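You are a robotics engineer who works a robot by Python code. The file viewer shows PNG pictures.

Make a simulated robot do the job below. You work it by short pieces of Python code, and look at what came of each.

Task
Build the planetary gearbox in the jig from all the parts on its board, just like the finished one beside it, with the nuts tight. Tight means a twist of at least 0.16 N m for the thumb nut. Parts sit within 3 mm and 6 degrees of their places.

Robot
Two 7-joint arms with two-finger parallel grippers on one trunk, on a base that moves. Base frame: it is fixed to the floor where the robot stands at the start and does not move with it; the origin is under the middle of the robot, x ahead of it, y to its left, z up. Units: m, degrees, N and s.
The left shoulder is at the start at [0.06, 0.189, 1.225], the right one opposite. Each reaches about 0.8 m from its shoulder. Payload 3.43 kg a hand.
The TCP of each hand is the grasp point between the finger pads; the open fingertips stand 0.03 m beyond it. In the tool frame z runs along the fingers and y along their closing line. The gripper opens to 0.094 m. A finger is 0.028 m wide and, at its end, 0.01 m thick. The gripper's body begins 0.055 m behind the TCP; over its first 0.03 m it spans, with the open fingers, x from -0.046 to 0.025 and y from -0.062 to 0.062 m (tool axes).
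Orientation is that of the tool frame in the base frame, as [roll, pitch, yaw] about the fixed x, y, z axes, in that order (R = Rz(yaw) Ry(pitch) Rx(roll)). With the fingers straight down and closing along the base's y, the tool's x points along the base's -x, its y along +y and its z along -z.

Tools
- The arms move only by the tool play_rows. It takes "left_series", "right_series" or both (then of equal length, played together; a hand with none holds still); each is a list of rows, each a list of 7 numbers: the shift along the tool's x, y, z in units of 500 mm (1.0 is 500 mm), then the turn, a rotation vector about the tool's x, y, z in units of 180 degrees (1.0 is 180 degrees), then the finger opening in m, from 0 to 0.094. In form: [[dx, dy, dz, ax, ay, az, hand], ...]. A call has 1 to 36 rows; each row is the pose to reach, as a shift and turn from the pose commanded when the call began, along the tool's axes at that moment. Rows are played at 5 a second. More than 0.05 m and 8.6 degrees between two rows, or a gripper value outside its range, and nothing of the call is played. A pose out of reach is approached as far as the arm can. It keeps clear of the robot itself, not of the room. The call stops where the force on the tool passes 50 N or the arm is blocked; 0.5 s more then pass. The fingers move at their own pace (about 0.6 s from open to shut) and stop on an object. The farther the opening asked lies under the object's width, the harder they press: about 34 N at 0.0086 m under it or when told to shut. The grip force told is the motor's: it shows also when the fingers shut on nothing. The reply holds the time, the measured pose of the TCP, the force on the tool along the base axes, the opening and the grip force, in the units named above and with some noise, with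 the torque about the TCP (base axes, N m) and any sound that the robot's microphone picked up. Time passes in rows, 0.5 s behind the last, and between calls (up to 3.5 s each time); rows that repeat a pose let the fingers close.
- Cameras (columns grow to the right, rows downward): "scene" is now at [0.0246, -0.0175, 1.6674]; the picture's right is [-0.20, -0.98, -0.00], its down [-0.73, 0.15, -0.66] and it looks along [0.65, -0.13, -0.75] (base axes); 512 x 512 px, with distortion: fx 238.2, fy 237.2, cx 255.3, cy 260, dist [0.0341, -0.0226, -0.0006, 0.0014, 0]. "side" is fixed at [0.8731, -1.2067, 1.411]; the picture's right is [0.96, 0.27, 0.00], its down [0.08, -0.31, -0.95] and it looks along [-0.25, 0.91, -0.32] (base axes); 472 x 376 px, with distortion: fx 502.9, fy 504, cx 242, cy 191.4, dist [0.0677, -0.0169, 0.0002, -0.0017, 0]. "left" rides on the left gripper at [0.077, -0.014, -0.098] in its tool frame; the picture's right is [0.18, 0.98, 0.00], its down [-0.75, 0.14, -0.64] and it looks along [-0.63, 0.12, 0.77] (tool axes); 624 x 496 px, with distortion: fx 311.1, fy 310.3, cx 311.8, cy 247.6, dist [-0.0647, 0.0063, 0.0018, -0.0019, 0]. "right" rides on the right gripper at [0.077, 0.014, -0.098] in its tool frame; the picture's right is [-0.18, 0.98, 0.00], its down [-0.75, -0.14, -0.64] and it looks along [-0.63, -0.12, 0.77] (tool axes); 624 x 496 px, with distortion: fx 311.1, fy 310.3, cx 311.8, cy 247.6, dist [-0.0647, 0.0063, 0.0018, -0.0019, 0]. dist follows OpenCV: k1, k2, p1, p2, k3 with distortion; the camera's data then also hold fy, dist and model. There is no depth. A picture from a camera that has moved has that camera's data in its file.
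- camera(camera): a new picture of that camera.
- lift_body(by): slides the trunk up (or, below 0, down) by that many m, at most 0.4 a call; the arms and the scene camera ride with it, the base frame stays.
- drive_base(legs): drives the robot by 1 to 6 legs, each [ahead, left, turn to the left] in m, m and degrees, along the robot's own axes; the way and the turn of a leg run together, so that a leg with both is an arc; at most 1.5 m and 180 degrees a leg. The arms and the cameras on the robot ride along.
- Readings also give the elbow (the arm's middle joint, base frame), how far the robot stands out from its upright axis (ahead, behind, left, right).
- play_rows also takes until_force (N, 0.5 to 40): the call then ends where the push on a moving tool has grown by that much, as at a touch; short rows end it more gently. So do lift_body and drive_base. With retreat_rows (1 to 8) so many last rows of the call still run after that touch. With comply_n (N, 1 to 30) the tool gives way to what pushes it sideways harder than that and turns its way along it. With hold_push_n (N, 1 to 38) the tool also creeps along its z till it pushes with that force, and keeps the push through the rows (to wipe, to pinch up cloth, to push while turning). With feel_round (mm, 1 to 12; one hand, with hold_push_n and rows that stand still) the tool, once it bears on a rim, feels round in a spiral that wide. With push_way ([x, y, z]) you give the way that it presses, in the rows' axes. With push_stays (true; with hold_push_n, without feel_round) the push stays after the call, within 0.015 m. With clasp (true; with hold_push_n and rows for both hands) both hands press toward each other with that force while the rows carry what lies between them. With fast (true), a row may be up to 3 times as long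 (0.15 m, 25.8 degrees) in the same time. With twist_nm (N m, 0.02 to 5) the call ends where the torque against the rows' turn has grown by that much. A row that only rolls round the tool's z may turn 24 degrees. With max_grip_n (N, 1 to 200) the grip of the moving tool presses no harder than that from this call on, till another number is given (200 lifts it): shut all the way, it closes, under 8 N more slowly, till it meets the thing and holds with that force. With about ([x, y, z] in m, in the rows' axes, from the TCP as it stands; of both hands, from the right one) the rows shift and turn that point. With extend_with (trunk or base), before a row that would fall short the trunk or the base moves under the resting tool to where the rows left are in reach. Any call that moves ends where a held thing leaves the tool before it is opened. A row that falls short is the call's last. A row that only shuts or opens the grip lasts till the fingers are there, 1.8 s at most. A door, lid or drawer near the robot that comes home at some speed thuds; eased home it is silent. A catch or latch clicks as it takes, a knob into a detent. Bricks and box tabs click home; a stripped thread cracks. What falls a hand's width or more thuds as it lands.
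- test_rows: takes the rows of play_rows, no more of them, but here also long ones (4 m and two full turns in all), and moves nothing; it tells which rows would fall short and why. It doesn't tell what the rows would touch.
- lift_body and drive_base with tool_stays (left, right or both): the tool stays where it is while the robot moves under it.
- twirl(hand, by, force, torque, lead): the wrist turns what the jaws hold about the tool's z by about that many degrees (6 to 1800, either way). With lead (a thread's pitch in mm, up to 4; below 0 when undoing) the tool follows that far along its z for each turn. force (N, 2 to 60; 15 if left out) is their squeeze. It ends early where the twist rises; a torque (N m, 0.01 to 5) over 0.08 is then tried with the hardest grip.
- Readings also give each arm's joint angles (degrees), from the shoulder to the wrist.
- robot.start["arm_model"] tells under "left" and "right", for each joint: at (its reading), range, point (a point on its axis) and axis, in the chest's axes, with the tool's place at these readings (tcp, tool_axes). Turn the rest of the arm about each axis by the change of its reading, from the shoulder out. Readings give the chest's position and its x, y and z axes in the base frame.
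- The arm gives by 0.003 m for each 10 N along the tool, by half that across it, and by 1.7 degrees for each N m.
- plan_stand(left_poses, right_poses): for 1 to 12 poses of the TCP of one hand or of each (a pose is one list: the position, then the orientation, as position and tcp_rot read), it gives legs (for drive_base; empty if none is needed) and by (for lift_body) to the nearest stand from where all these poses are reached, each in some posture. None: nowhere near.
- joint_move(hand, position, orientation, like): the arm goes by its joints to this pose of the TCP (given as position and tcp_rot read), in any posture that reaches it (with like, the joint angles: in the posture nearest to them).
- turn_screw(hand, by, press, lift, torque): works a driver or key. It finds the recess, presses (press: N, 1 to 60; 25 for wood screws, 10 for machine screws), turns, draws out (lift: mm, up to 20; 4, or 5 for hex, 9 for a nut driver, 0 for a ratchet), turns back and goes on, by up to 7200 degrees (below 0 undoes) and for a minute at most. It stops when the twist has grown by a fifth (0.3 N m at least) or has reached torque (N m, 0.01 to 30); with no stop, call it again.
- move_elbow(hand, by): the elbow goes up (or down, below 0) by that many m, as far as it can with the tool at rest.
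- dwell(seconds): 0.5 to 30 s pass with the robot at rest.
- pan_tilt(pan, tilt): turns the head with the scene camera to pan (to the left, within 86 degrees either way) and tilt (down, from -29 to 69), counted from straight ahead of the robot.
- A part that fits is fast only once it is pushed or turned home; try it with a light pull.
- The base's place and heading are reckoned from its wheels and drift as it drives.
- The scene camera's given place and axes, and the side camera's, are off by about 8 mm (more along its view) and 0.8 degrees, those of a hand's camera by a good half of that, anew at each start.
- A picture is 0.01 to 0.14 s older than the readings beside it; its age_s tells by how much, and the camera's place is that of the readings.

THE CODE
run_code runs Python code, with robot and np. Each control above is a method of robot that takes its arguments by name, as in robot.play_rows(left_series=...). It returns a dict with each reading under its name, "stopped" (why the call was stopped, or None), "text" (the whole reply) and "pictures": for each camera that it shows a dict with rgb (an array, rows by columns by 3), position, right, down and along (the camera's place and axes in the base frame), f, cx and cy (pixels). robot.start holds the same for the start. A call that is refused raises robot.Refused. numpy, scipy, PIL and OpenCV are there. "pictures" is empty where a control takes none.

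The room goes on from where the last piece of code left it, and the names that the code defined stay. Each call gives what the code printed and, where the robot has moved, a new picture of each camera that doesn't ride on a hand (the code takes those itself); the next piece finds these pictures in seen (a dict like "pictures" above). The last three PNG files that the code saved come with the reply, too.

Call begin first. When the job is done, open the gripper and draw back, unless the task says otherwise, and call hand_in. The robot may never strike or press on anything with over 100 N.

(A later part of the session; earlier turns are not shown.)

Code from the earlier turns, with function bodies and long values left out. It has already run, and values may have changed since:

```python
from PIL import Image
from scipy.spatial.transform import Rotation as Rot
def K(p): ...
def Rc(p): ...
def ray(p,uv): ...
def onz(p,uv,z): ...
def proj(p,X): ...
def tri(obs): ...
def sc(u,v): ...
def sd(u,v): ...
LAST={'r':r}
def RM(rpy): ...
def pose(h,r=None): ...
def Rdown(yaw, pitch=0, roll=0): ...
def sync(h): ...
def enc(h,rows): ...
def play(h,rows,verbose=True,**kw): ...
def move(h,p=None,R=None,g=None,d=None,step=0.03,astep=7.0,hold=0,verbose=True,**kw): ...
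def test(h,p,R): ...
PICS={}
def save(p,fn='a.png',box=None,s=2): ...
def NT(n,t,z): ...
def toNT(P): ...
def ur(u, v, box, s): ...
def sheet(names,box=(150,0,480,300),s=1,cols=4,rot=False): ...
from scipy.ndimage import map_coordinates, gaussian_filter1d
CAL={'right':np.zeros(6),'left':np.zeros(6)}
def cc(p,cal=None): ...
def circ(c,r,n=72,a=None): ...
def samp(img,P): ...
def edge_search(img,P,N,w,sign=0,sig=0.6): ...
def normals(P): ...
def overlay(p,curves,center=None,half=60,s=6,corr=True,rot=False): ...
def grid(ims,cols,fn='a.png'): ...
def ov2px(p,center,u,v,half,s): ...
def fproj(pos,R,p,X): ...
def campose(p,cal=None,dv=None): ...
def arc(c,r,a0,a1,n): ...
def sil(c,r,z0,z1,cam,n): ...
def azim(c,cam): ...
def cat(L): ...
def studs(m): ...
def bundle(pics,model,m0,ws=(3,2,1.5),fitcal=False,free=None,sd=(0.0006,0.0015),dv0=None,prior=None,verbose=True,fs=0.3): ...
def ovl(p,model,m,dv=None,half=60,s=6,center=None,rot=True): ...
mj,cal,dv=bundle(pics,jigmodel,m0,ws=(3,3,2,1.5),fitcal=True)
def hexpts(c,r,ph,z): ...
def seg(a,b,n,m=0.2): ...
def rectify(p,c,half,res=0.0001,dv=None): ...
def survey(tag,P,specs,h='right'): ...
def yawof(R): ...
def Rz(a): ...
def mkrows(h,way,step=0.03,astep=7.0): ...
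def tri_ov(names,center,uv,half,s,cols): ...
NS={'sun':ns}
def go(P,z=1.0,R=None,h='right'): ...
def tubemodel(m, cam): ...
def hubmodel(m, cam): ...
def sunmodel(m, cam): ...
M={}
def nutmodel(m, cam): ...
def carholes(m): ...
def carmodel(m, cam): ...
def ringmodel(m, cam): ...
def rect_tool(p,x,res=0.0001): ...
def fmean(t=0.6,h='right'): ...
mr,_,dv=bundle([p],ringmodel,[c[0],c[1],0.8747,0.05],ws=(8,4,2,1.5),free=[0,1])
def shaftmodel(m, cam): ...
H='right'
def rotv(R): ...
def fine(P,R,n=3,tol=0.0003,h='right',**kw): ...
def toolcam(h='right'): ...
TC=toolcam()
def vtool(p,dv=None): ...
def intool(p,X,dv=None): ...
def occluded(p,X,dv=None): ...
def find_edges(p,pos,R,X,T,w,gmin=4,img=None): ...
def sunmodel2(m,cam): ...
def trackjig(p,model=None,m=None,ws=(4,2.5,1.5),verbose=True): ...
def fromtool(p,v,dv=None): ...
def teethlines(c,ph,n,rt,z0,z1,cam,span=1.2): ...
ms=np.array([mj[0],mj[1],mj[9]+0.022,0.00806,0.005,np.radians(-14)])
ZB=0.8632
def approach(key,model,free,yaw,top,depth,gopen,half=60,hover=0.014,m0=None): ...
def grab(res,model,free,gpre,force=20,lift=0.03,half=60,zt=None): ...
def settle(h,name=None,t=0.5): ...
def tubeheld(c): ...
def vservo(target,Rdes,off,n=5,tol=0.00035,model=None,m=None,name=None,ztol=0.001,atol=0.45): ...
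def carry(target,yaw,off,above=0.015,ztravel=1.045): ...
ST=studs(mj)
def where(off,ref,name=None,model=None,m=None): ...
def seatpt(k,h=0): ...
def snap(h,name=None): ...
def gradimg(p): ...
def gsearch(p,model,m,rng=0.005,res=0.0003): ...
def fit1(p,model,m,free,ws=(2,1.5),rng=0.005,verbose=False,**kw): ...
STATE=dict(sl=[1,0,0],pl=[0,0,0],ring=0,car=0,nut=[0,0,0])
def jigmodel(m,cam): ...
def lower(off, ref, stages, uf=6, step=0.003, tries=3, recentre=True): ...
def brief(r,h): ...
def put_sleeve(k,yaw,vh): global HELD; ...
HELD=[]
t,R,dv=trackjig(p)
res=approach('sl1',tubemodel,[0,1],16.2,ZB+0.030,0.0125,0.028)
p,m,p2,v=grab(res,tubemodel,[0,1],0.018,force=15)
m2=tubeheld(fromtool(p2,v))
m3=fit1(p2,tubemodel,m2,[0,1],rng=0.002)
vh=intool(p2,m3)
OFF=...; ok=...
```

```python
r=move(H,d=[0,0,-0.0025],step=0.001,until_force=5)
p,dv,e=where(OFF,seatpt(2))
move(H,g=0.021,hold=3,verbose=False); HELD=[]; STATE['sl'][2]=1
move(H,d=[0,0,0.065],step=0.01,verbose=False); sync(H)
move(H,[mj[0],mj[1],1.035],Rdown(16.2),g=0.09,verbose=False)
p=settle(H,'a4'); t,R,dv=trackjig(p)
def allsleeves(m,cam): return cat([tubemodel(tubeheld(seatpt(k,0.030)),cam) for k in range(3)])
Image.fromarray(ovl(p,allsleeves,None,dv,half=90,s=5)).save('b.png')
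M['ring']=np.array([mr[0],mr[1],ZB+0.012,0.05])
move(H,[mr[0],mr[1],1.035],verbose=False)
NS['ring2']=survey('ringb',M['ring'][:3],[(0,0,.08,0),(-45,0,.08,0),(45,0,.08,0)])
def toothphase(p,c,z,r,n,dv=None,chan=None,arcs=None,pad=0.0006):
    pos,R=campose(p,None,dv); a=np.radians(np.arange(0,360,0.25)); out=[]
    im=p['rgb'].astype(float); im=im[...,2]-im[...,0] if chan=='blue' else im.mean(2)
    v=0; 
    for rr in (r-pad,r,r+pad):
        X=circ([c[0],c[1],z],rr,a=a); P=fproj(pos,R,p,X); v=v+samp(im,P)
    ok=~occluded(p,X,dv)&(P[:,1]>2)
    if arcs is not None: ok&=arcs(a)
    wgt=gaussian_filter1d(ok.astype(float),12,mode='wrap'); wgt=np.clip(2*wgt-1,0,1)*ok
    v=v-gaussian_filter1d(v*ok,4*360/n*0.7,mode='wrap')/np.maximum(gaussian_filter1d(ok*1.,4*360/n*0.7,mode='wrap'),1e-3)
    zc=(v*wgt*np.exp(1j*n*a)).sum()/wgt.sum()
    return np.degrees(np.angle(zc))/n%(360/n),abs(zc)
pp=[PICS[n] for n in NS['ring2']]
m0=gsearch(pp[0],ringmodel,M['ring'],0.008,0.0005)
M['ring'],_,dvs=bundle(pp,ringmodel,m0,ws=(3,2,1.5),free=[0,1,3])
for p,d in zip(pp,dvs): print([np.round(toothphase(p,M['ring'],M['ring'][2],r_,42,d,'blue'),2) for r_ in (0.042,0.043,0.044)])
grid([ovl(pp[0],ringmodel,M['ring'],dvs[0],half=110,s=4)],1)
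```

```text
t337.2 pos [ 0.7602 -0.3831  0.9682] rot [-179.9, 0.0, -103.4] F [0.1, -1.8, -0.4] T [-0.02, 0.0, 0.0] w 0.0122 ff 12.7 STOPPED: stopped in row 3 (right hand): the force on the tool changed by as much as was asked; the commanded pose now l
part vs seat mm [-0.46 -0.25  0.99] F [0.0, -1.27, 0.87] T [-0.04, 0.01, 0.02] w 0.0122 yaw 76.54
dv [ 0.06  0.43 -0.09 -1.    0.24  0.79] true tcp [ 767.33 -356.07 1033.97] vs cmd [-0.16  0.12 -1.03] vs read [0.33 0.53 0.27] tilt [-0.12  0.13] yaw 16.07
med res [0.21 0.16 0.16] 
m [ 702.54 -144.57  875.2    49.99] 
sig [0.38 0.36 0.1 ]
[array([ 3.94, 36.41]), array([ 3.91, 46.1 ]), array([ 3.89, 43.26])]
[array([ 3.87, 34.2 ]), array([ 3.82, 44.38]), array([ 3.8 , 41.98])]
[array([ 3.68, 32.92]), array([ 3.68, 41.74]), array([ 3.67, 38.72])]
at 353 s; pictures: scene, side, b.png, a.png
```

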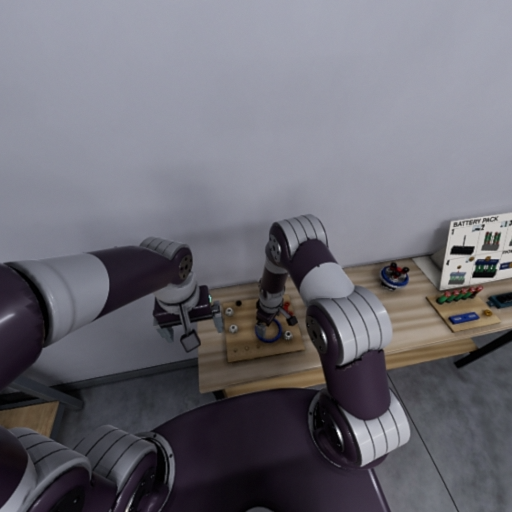

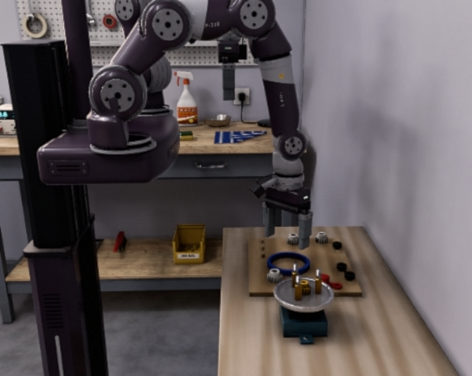

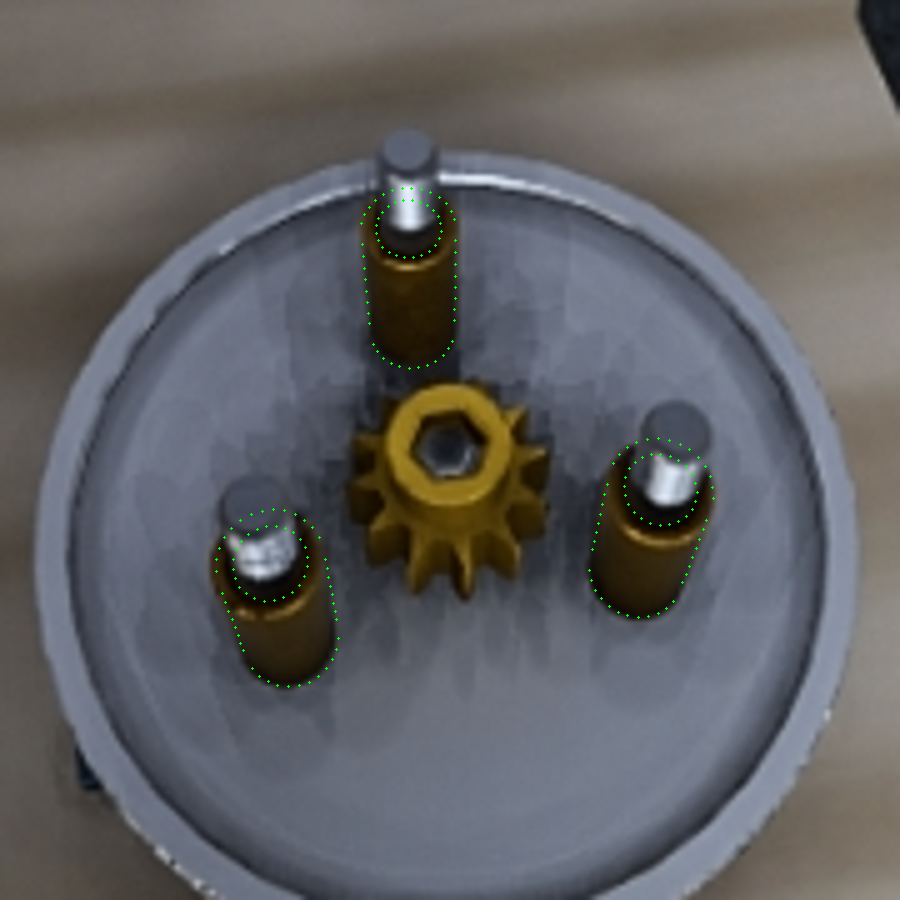

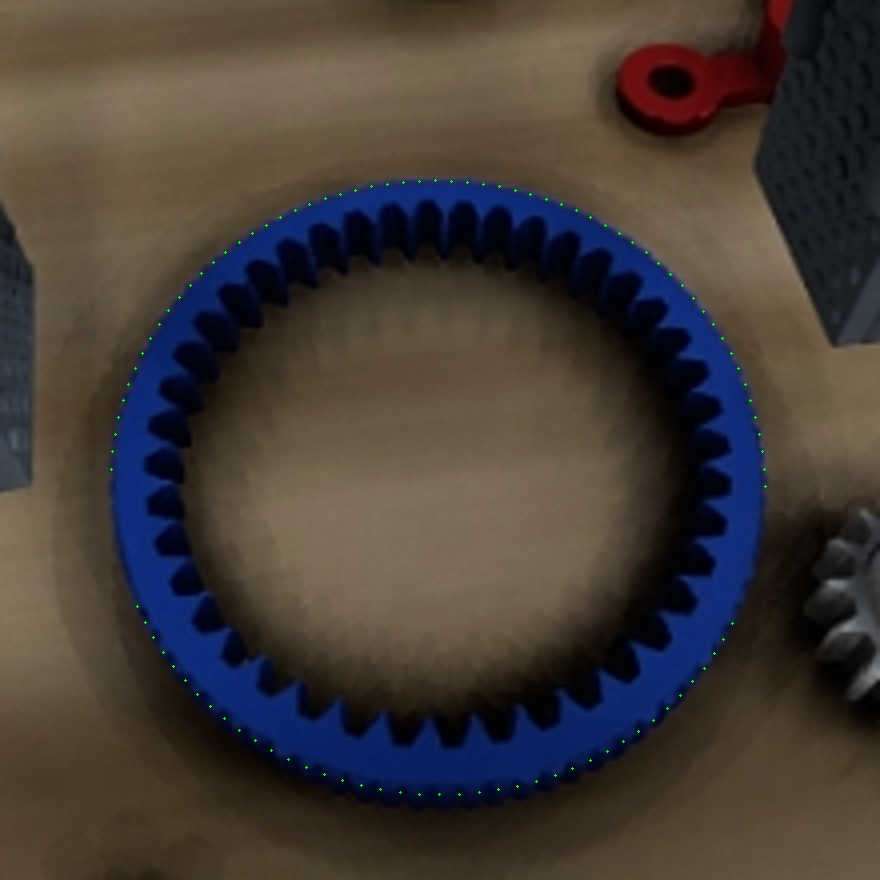

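```python
def u(a): return np.array([np.cos(np.radians(a)),np.sin(np.radians(a)),0])
mr=M['ring'].copy(); A=80.95; Y=A-90
sync(H); P=mr[:3]+0.0441*u(A)
move(H,[P[0],P[1],0.955],Rdown(Y),g=0.024,verbose=False,astep=8)
move(H,[P[0],P[1],0.918],verbose=False,step=0.015)
p=settle(H,'r1'); m=fit1(p,ringmodel,mr,[0,1]); print((m-mr)[:2]*1000,intool(p,m),toothphase(p,m,m[2],0.043,42,None,'blue'),yawof(vtool(p)[1]))
im0=ovl(p,ringmodel,m,half=140,s=2)
assert np.linalg.norm((m-mr)[:2])<0.003
t,R=vtool(p); P=m[:3]+0.0441*u(A); move(H,d=[P[0]-t[0],P[1]-t[1],0],verbose=False)
r=move(H,d=[0,0,0.8982-t[2]],step=0.004,until_force=3)
p=settle(H,'r2'); m=fit1(p,ringmodel,m,[0,1]); print((m-mr)[:2]*1000,intool(p,m),toothphase(p,m,m[2],0.043,42,None,'blue'),yawof(vtool(p)[1]))
grid([im0,ovl(p,ringmodel,m,half=140,s=2)],2)
```

```text
[-0.3005 -0.5062] [ -1.9283 -45.3533  42.9045] (np.float64(4.003234824986483), np.float64(47.41499278036928)) -8.99181111705867
t360.1 pos [ 0.7112 -0.1009  0.8975] rot [179.7, 0.0, 171.0] F [-1.4, -0.2, -0.5] T [-0.02, -0.02, 0.03] w 0.0235 ff 0.1
[0.0584 1.0282] [  1.1395 -43.4206  21.9815] (np.float64(3.999711609244196), np.float64(46.85766199498417)) -9.03791192147703
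at 361 s; pictures: scene, side, a.png
```

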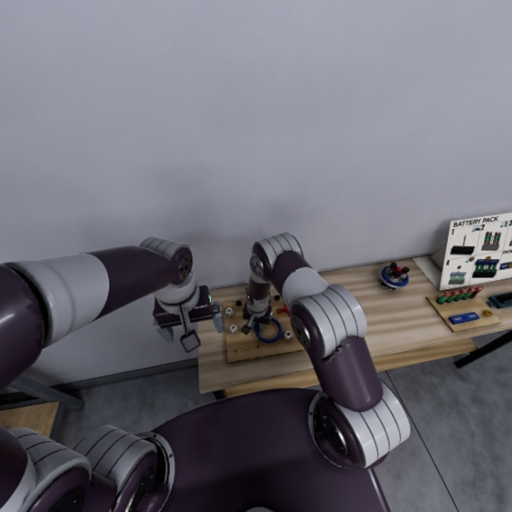

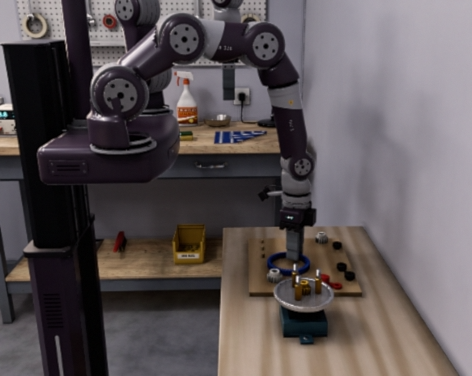

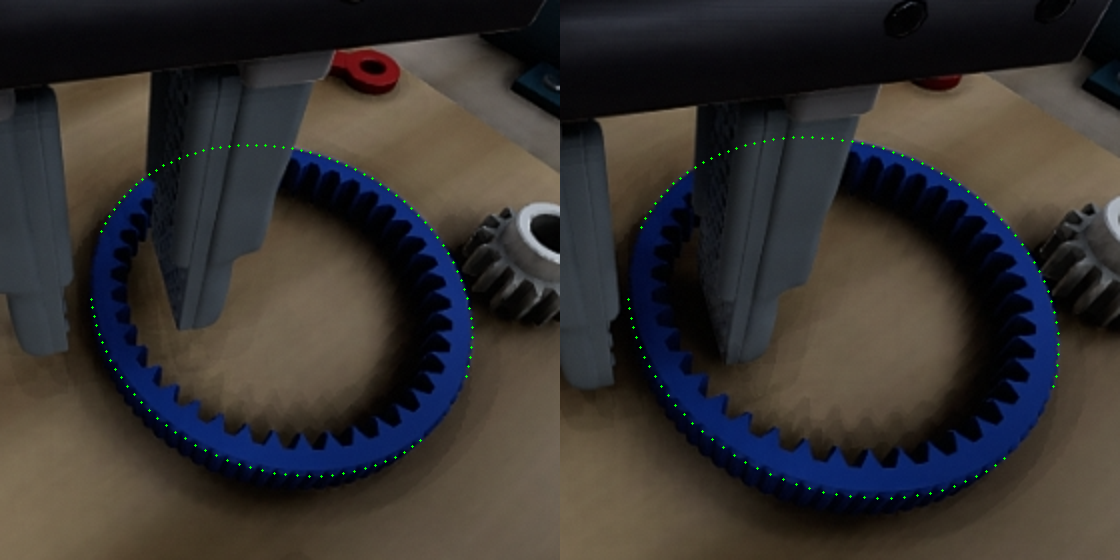

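```python
t,R=vtool(p); P=m[:3]+0.0441*u(A); move(H,d=[P[0]-t[0],P[1]-t[1],0.0007],g=0.017,hold=1,verbose=False)
r=move(H,g=0.0,hold=4,max_grip_n=30)
p=settle(H,'r3'); m=fit1(p,ringmodel,m,[0,1]); print(intool(p,m),toothphase(p,m,m[2],0.043,42,None,'blue'),yawof(vtool(p)[1])); v=intool(p,m)
r=move(H,d=[0,0,0.03],step=0.006)
def ringtilt(m,cam): # x,y,z,r,tx,ty
    X,T=ringmodel(m,cam); Q=Rot.from_rotvec([m[4],m[5],0]).as_matrix(); return (X-m[:3])@Q.T+m[:3],T@Q.T
p2=settle(H,'r4'); m2=np.r_[fromtool(p2,v),0.05,0,0]
m3=fit1(p2,ringtilt,m2,[0,1,2,4,5],rng=0,ws=(4,3,2,1.5),verbose=True); print(intool(p2,m3),np.degrees(m3[4:]),toothphase(p2,m3,m3[2],0.043,42,None,'blue'),yawof(vtool(p2)[1]))
grid([ovl(p2,ringtilt,m3,half=140,s=4)],1)
```

```text
t362.7 pos [ 0.7087 -0.1027  0.8977] rot [179.7, 0.1, 171.0] F [0.0, -0.4, 1.1] T [0.05, 0.0, -0.01] w 0.0104 ff 30.3
[  0.0604 -44.1025  22.2875] (np.float64(4.027046550186481), np.float64(48.75817737578519)) -9.029221260777046
t364.7 pos [ 0.7103 -0.1002  0.9272] rot [179.7, 0.1, 171.0] F [0.8, 0.1, -0.3] T [0.01, 0.0, -0.01] w 0.0104 ff 29.9
med res [0.29] 
m [ 701.43 -143.76  907.67   50.     23.64   -4.35] 
sig [0.12 0.34 0.6  6.35 4.04]
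[  0.448  -43.4726  20.6527] [ 1.3542 -0.2491] (np.float64(3.7652643270267925), np.float64(56.53225988035519)) -9.075828450991263
at 365 s; pictures: scene, side, a.png
```

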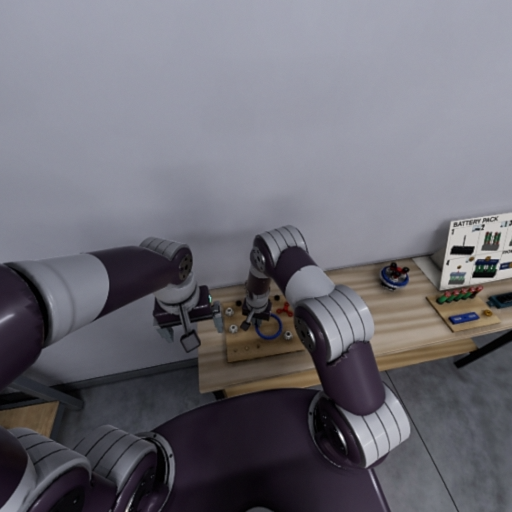

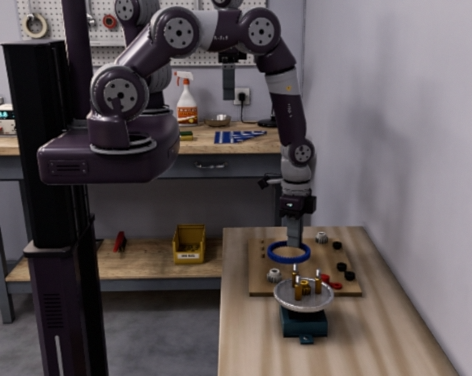

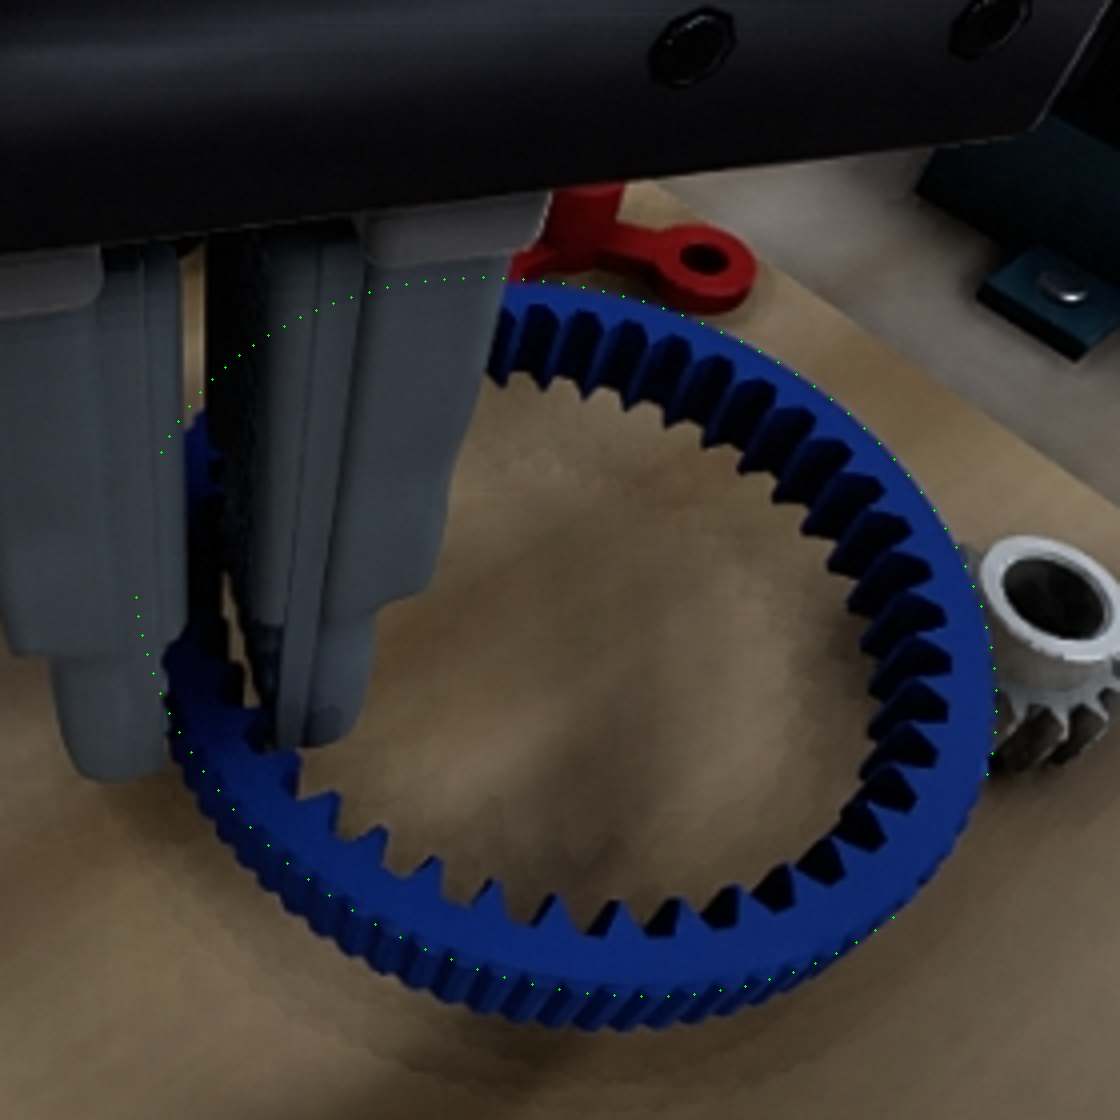

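```python
m4=fit1(p2,ringmodel,m2[:4],[0,1],rng=0.002); vr=intool(p2,m4); ph=toothphase(p2,m4,m4[2],0.043,42,None,'blue')[0]; yw=yawof(vtool(p2)[1]); print(vr,ph,yw)
m5=fit1(PICS['r3'],ringtilt,np.r_[m,0,0],[0,1,2,4,5],rng=0,ws=(3,2,1.5)); print(intool(PICS['r3'],m5),np.degrees(m5[4:]))
# wanted: tooth at 16.2+4.286 (mod 8.571)
want=16.1+360/84; YR=yw+((want-ph+360/84)%(360/42)-360/84); print(YR)
OFF=(vr[0],vr[1],vr[2]+12)
HELD=[]
def ringmask(p,X,dv=None):
    t,R=vtool(p,dv); Y=(X-t)@R; o=TC[0]; occ=np.zeros(len(X),bool)
    for z in np.linspace(vr[2],vr[2]+12,4)/1000:
        s=(z-o[2])/(Y[:,2]-o[2]); Q=o+(Y-o)*s[:,None]; rr=np.hypot(Q[:,0]-vr[0]/1000,Q[:,1]-vr[1]/1000)
        occ|=(s<1)&(rr>0.039)&(rr<0.0515)
    return occ
_occ=occluded; XM=[ringmask]
def occluded(p,X,dv=None):
    o=_occ(p,X,dv)
    for f in XM: o=o|f(p,X,dv)
    return o
tgt=seatpt(0); tgt[:2]=mj[:2]; CEN=tgt.copy()
carry(CEN+[0,0,0.056],YR,OFF,above=0.005)
p,t,R,dv=vservo(CEN+[0,0,0.056],Rdown(YR),OFF,n=2,tol=0.0006)
grid([ovl(p,jigmodel,mj,dv,half=140,s=4)],1)
```

```text
[ -0.0022 -43.995   22.2883] 4.0196315309993365 -9.075828450991263
[  0.146  -43.9681  22.0434] [ 0.1191 -0.0743]
-9.852602839133457
err mm [-0.26 -0.73 -4.53] deg [ 0.13 -0.09  0.01] dv [-0.3  0.3  0.6]
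err mm [ 0.74 -0.44 -0.04] deg [ 0.13 -0.06 -0.04] dv [ 0.3  0.5 -0.1]
err mm [ 0.49 -0.08  0.1 ] deg [ 0.13 -0.08 -0.03] dv [ 0.3  0.5 -0. ]
at 373 s; pictures: scene, side, a.png
```

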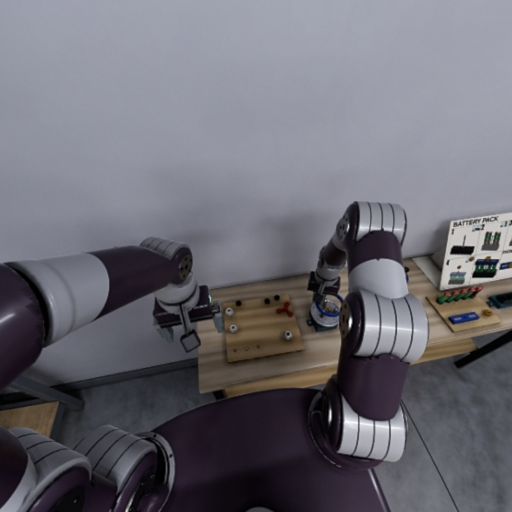

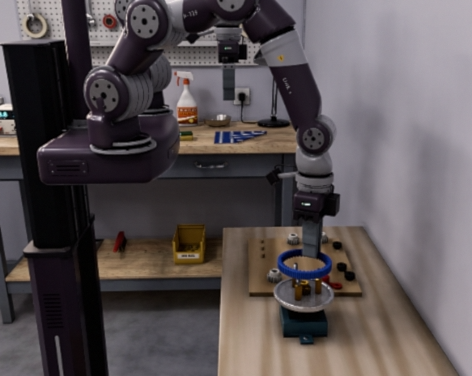

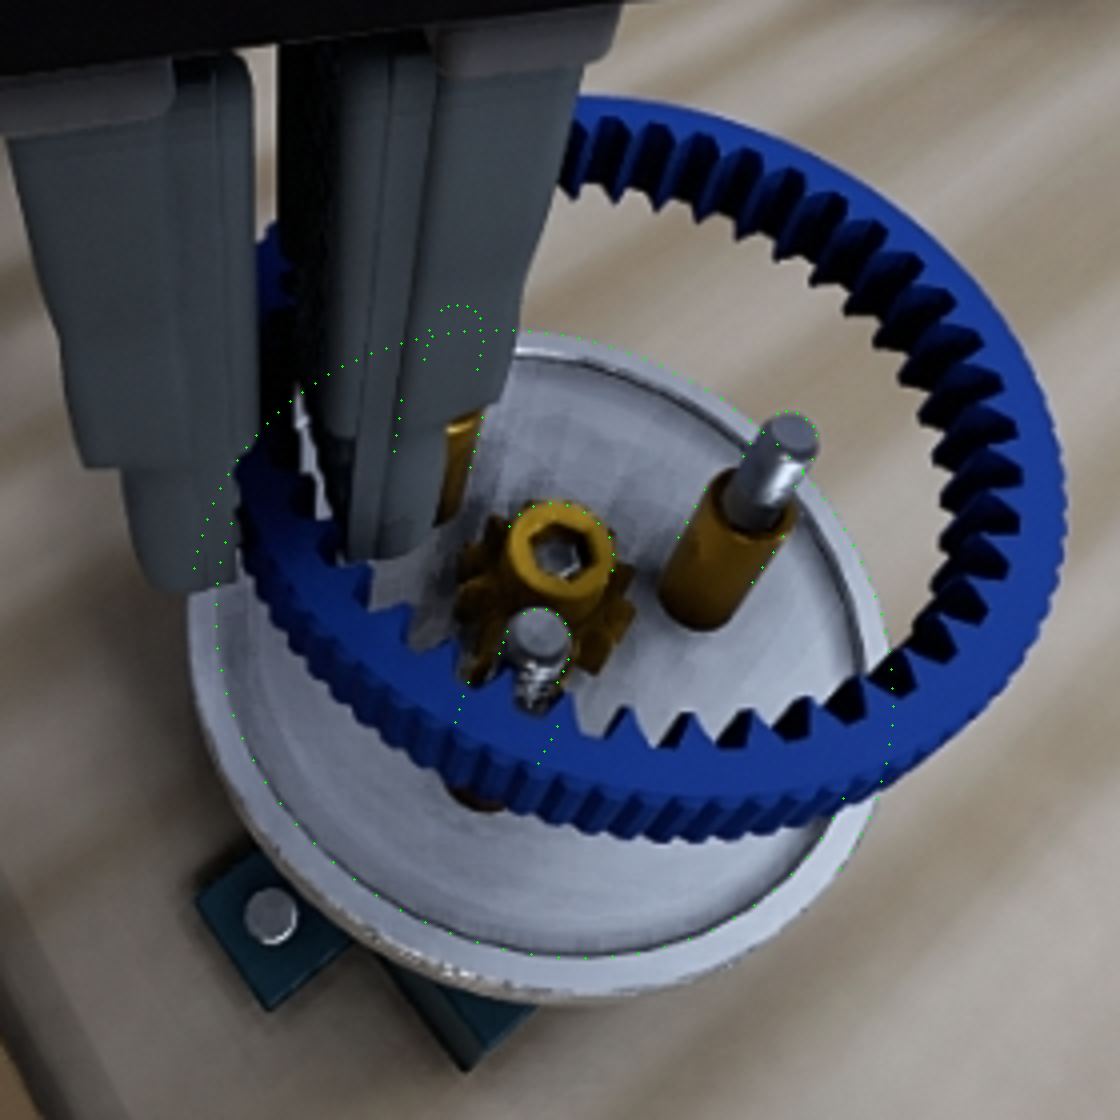

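```python
p,dv,e,ok=lower(OFF,CEN,[25,6],uf=4,step=0.004)
p,t,R,dv=vservo(CEN+[0,0,0.0055],Rdown(YR),OFF,n=3,tol=0.0004,atol=0.35)
m4=fit1(p,ringmodel,np.r_[fromtool(p,vr),0.05],[0,1],rng=0.002); print(intool(p,m4))
grid([ovl(p,jigmodel,mj,dv,half=150,s=4)],1)
```

```text
part vs seat mm [-0.48  0.06 55.88] F [-0.17, -0.05, 0.02] T [0.0, 0.03, 0.0] w 0.0104 yaw -9.82
part vs seat mm [ 0.52 -1.08 25.72] F [0.1, -0.16, -0.27] T [0.03, 0.02, 0.0] w 0.0104 yaw -9.77
part vs seat mm [ 0.09 -0.45  4.83] F [0.23, 0.08, -0.28] T [-0.02, -0.03, 0.0] w 0.0104 yaw -9.81
err mm [0.02 0.43 0.53] deg [ 0.18 -0.03 -0.04] dv [ 0.2  0.2 -0.3]
err mm [-0.33 -0.28 -0.16] deg [ 0.22 -0.05 -0.1 ] dv [-1.3 -0.6 -0. ]
err mm [-0.22 -0.24 -0.21] deg [ 0.22 -0.02 -0.11] dv [-1.3 -0.6 -0.1]
[ -0.0421 -43.8745  22.2879]
at 381 s; pictures: scene, side, a.png
```

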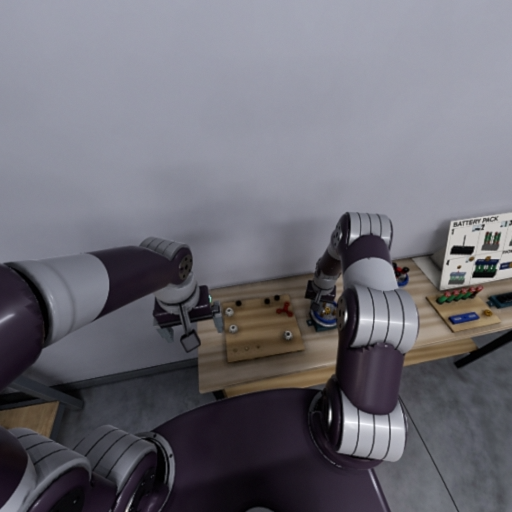

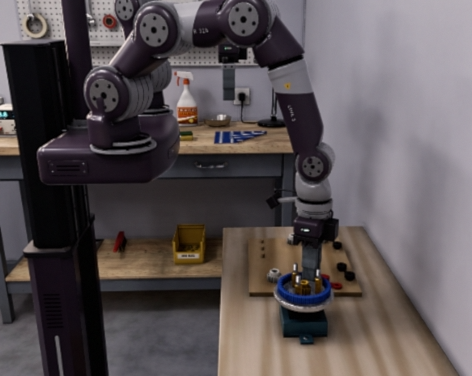

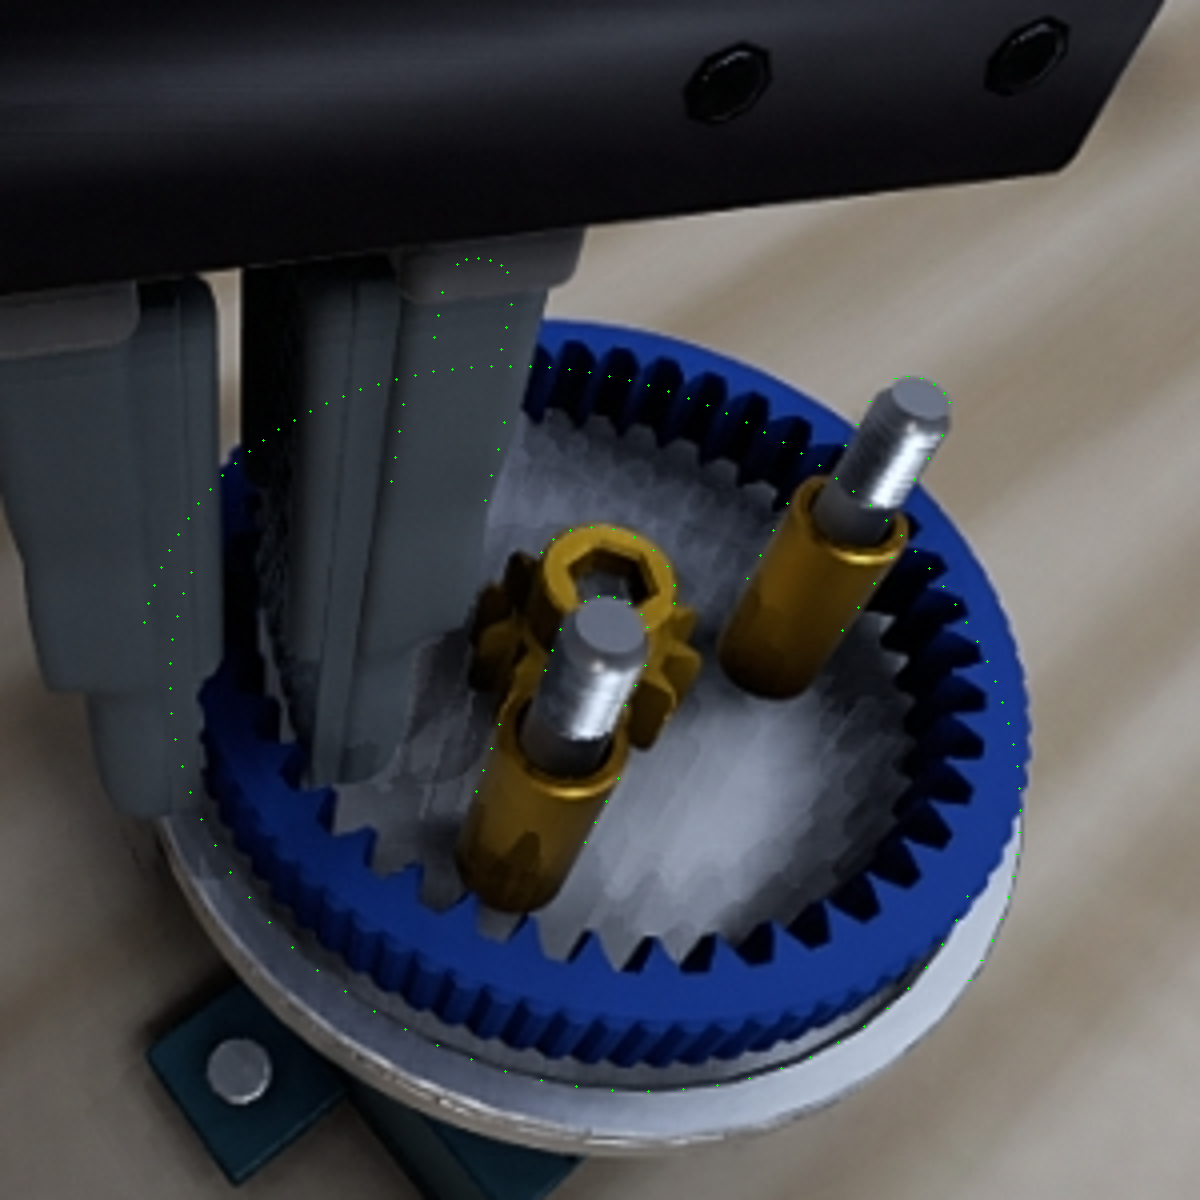

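```python
r=move(H,d=[-0.0001,-0.0001,-0.0068],step=0.001,until_force=4)
p,dv,e=where(OFF,CEN)
m4=fit1(p,ringmodel,np.r_[fromtool(p,vr),0.05],[0,1],rng=0.002); print(intool(p,m4))
grid([ovl(p,jigmodel,mj,dv,half=150,s=4)],1)
```

```text
t383.2 pos [ 0.7753 -0.3117  0.9562] rot [-179.8, 0.1, 170.3] F [0.2, 0.1, -0.3] T [-0.01, -0.03, 0.01] w 0.0104 ff 29.9 STOPPED: stopped in row 7 (right hand): the force on the tool changed by as much as was asked; the commanded pose now l
part vs seat mm [-0.02  0.78  1.5 ] F [-0.16, 0.67, 0.63] T [0.03, 0.04, -0.02] w 0.0104 yaw -9.86
[ -0.0888 -43.9242  22.288 ]
at 384 s; pictures: scene, side, a.png
```

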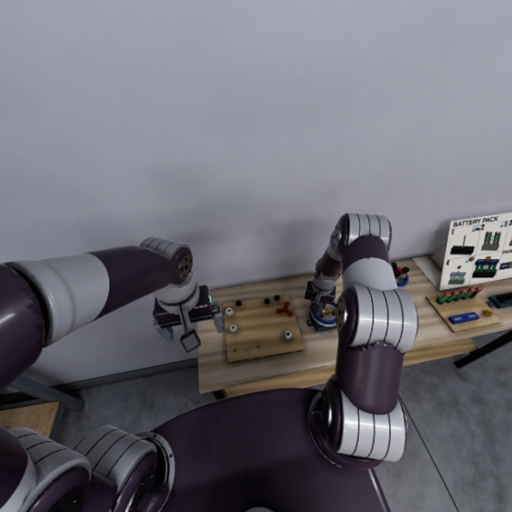

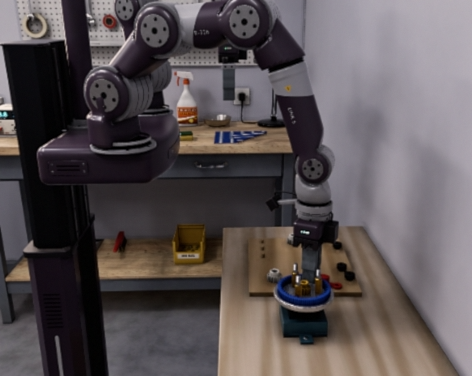

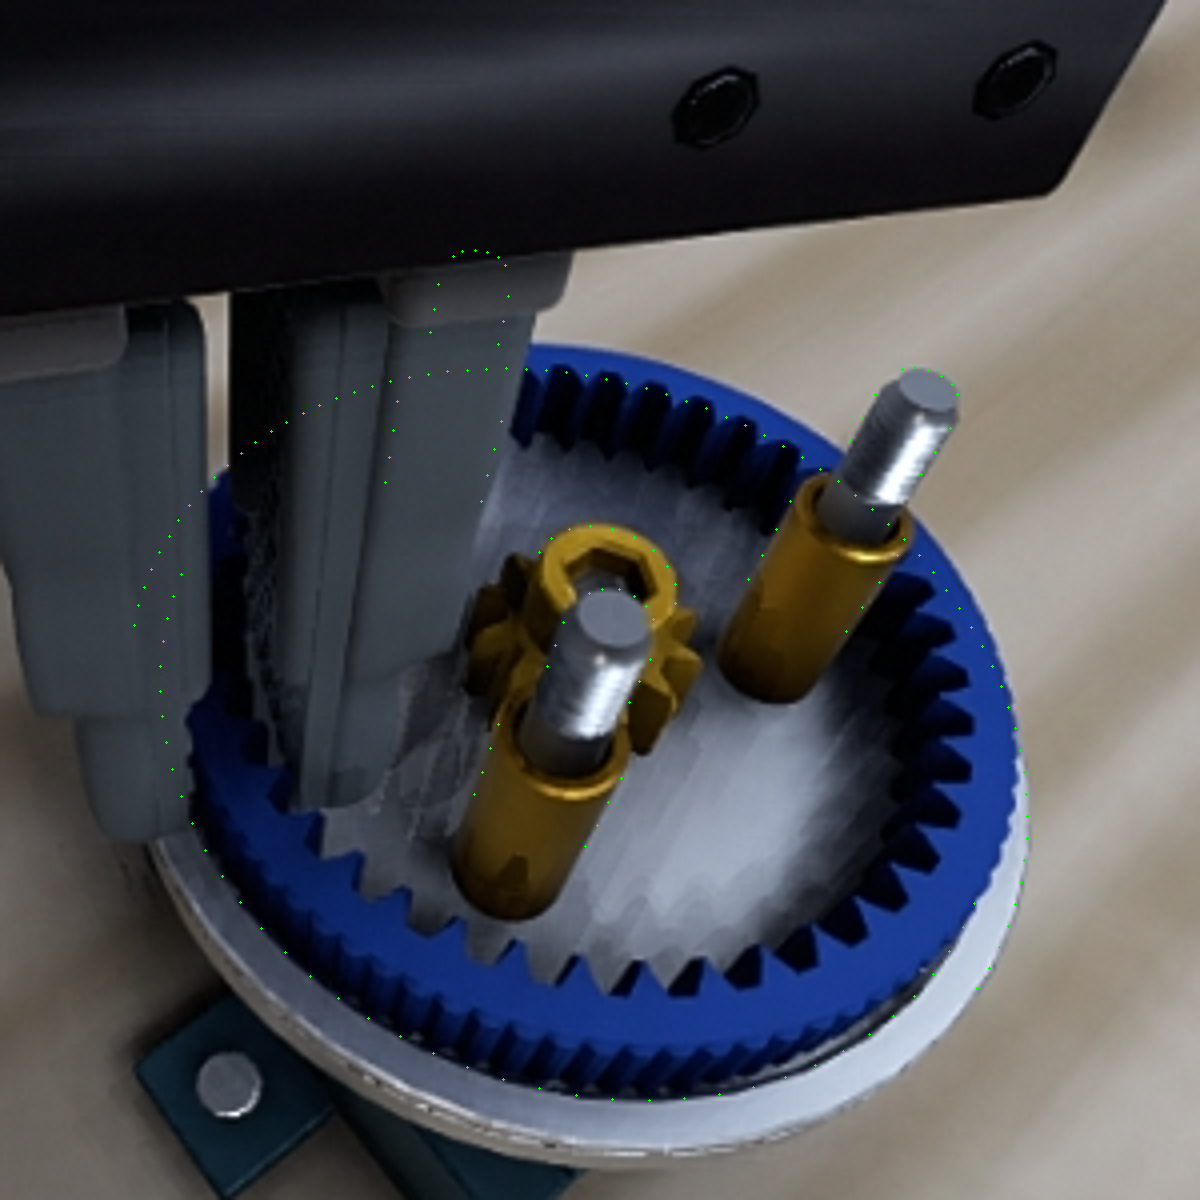

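```python
r=move(H,d=[0,-0.0006,-0.0013])
p,dv,e=where(OFF,CEN)
move(H,g=0.0135,hold=2,verbose=False,max_grip_n=30); move(H,g=0.018,hold=2,verbose=False)
XM.clear(); STATE['ring']=1
move(H,d=[0,0,0.07],step=0.008,verbose=False); sync(H)
move(H,[mj[0],mj[1],1.035],Rdown(16.2),g=0.09,verbose=False)
def checkring(p):
    t,R,dv=trackjig(p)
    mm,_,_=bundle([fixdv(p,dv)],ringmodel,[mj[0],mj[1],mj[9]+0.012,0.05],ws=(3,2,1.5),free=[0,1],sd=(1e-6,1e-6),verbose=False)
    print('ring off',(mm[:2]-mj[:2])*1000,'tooth',toothphase(p,mm,mm[2],0.043,42,dv,'blue'),'want',want%(360/42)); return mm,dv
def fixdv(p,dv):
    pos,R=campose(p,None,dv); cal=CAL[p['hand']]; R0=R@Rot.from_rotvec(cal[3:6]).as_matrix().T
    q=dict(p); q['R0']=R0; q['position']=pos-R0@cal[:3]; q['right'],q['down'],q['along']=R0.T; return q
p=settle(H,'r5'); mm,dv=checkring(p)
grid([ovl(p,lambda m,c:cat([jigmodel(mj,c),ringmodel(mm,c)]),None,dv,half=110,s=5)],1)
```

```text
t384.0 pos [ 0.7753 -0.3117  0.9562] rot [-179.8, 0.1, 170.3] F [-0.4, -0.8, 0.0] T [0.04, 0.0, 0.02] w 0.0104 ff 30.6
part vs seat mm [-0.01  0.73  1.46] F [0.19, -0.22, -0.06] T [0.0, 0.01, 0.03] w 0.0104 yaw -9.86
dv [-0.1  -0.09 -0.35 -0.34 -0.06  0.36] true tcp [ 767.79 -355.93 1033.74] vs cmd [ 0.3   0.26 -1.26] vs read [ 0.09 -0.73 -0.16] tilt [0.32 0.47] yaw 16.29
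ring off [0.5745 0.5744] tooth (np.float64(3.0210615967237926), np.float64(46.19480962936404)) want 3.2428571428571438
at 390 s; pictures: scene, side, a.png
```

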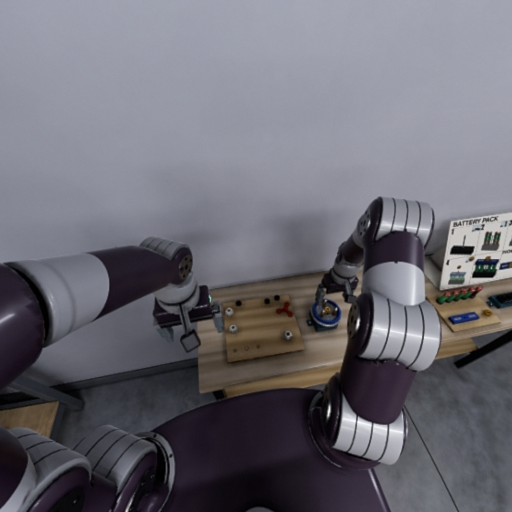

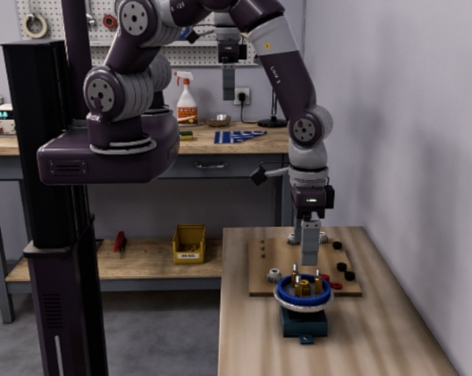

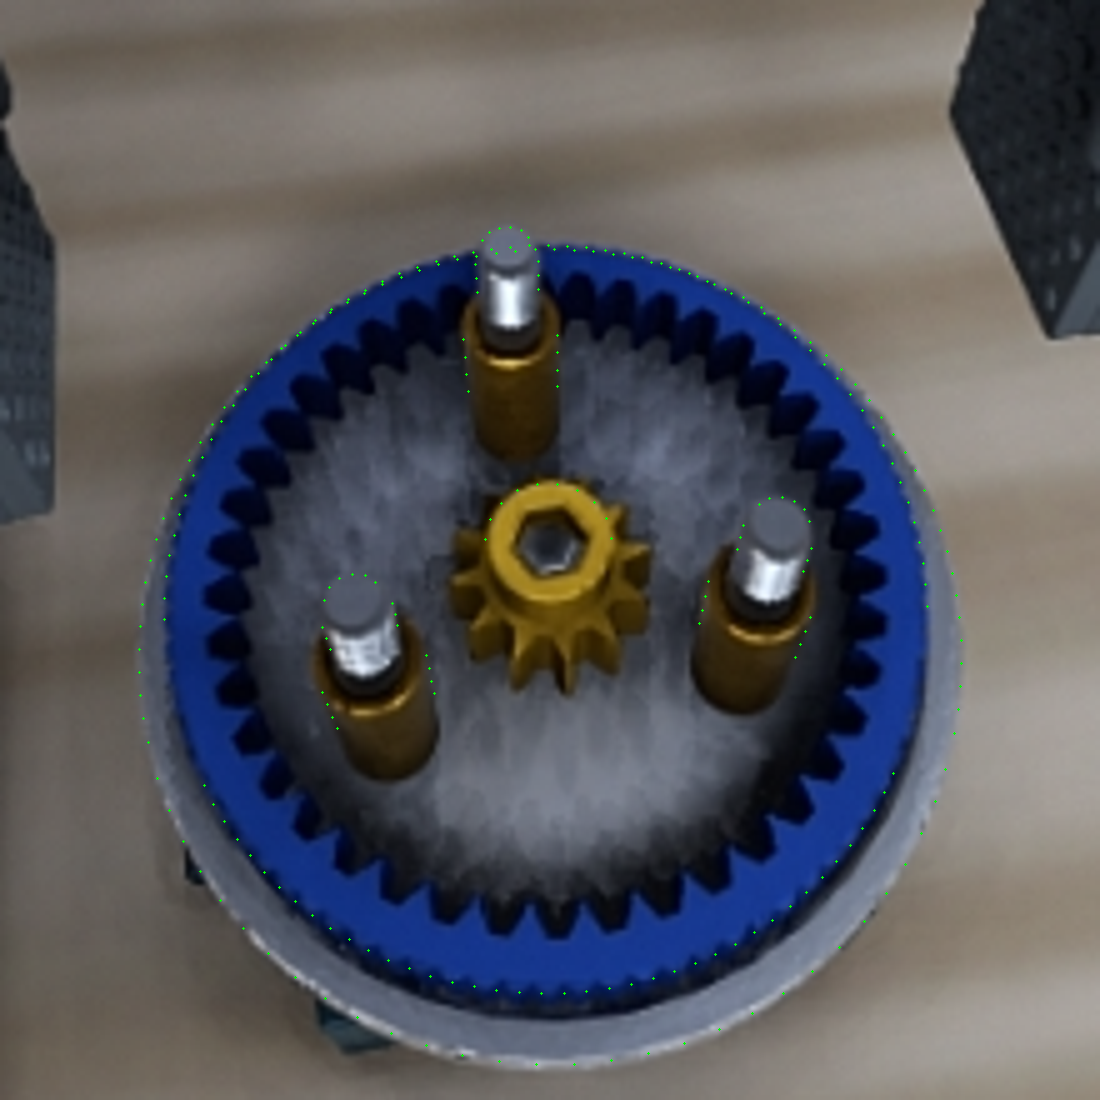

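```python
def jigmodel(m,cam):
    c=m[:3]; az=azim(c,cam); L=[]
    if not STATE['ring']:
        L.append(arc(c,m[3],az+np.radians(70),az+np.radians(290),70)); L.append(arc(c,m[4],az-np.radians(80),az+np.radians(80),40))
    else:
        L.append(arc(c,m[3],az+np.radians(60),az+np.radians(125),25)); L.append(arc(c,m[3],az-np.radians(125),az-np.radians(60),25)); L.append(arc(c,m[4],az-np.radians(50),az+np.radians(50),30))
    for k,s in enumerate(studs(m)):
        az=azim(s,cam)
        if STATE['nut'][k]: continue
        if not STATE['sl'][k]:
            L.append(sil(s,m[7],m[9]+0.006,m[8]-0.014,cam,6)); L.append(arc([s[0],s[1],m[9]],m[7],az-1.2,az+1.2,6))
        elif not STATE['pl'][k]:
            L.append(sil(s,0.00635,m[9]+0.004,m[9]+0.028,cam,6))
        L.append(sil(s,m[7],m[8]-0.010,m[8]-0.003,cam,3))
        L.append(arc(s,m[10],az+np.pi-1.1,az+np.pi+1.1,8))
    if not STATE['car']:
        s=[m[0],m[1],m[9]+0.022]; az=azim(s,cam); L.append(arc(s,0.00806,az+np.pi-1.5,az+np.pi+1.5,10))
    return cat(L)
nn=['r5']+survey('rj',np.array([mj[0],mj[1],0.92]),[(-100,0,.11,0),(100,0,.11,0),(0,25,.10,-0.02)])
pp=[fixdv(PICS[n],trackjig(PICS[n])[2]) for n in nn]
mm,_,_=bundle(pp,ringtilt,[mj[0],mj[1],mj[9]+0.012,0.05,0,0],ws=(3,2,1.5),sd=(1e-4,1e-4))
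print((mm[:3]-[mj[0],mj[1],mj[9]])*1000,np.degrees(mm[4:]))
for p in pp: print(toothphase(p,mm,mm[2],0.043,42,None,'blue'))
ms2,_,_=bundle(pp,sunmodel2,ms,ws=(2,1.5),free=[0,1,2,5],sd=(1e-4,1e-4)); print((ms2[:3]-[mj[0],mj[1],mj[9]])*1000,np.degrees(ms2[5]))
grid([ovl(p,lambda m,c:cat([jigmodel(mj,c),ringtilt(mm,c)]),None,None,half=110,s=3) for p in pp],2)
```

```text
dv [-0.8  -0.16  1.03  0.44  0.31  0.5 ] true tcp [ 767.09 -355.99 1035.11] vs cmd [-0.4   0.2   0.11] vs read [-0.61 -0.79  1.21] tilt [0.37 0.5 ] yaw 16.29
dv [-0.13 -0.33 -0.03  0.02  0.77  0.88] true tcp [ 767.29 -356.43 1030.43] vs cmd [-0.2  -0.24  0.43] vs read [-0.61 -0.73  0.23] tilt [0.56 0.23] yaw -83.28
dv [-0.09  0.48 -0.33  0.39  0.56  0.9 ] true tcp [ 766.9  -355.77 1030.57] vs cmd [-0.59  0.42  0.57] vs read [-0.5   0.53 -0.73] tilt [0.56 0.08] yaw 116.61
dv [ 0.19  0.7   0.83 -0.83 -0.15  0.57] true tcp [ 748.26 -361.19 1020.42] vs cmd [-0.08  0.78  0.42] vs read [-0.84  0.71  1.42] tilt [  7.74 -23.53] yaw 16.99
med res [0.24 0.21 0.28 0.18] 
m [ 767.7  -355.61  932.99   50.07   -1.6     0.32] 
sig [0.07 0.06 0.14 0.04 1.79 1.62]
[ 0.2169  0.5858 12.4799] [-0.0918  0.0182]
(np.float64(3.0100380131937894), np.float64(44.95502471014718))
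(np.float64(2.966017867253363), np.float64(42.40672385820339))
(np.float64(2.9184589941249586), np.float64(45.466831028177296))
(np.float64(3.111332318094353), np.float64(32.442990013674844))
med res [0.18 0.27 0.29 0.26] 
m [ 767.42 -356.43  942.66    8.06    5.   -266.5 ] 
sig [ 0.07  0.06  0.14 43.97]
[-0.0718 -0.2366 22.1449] -15.269393847248015
at 405 s; pictures: scene, side, a.png
```

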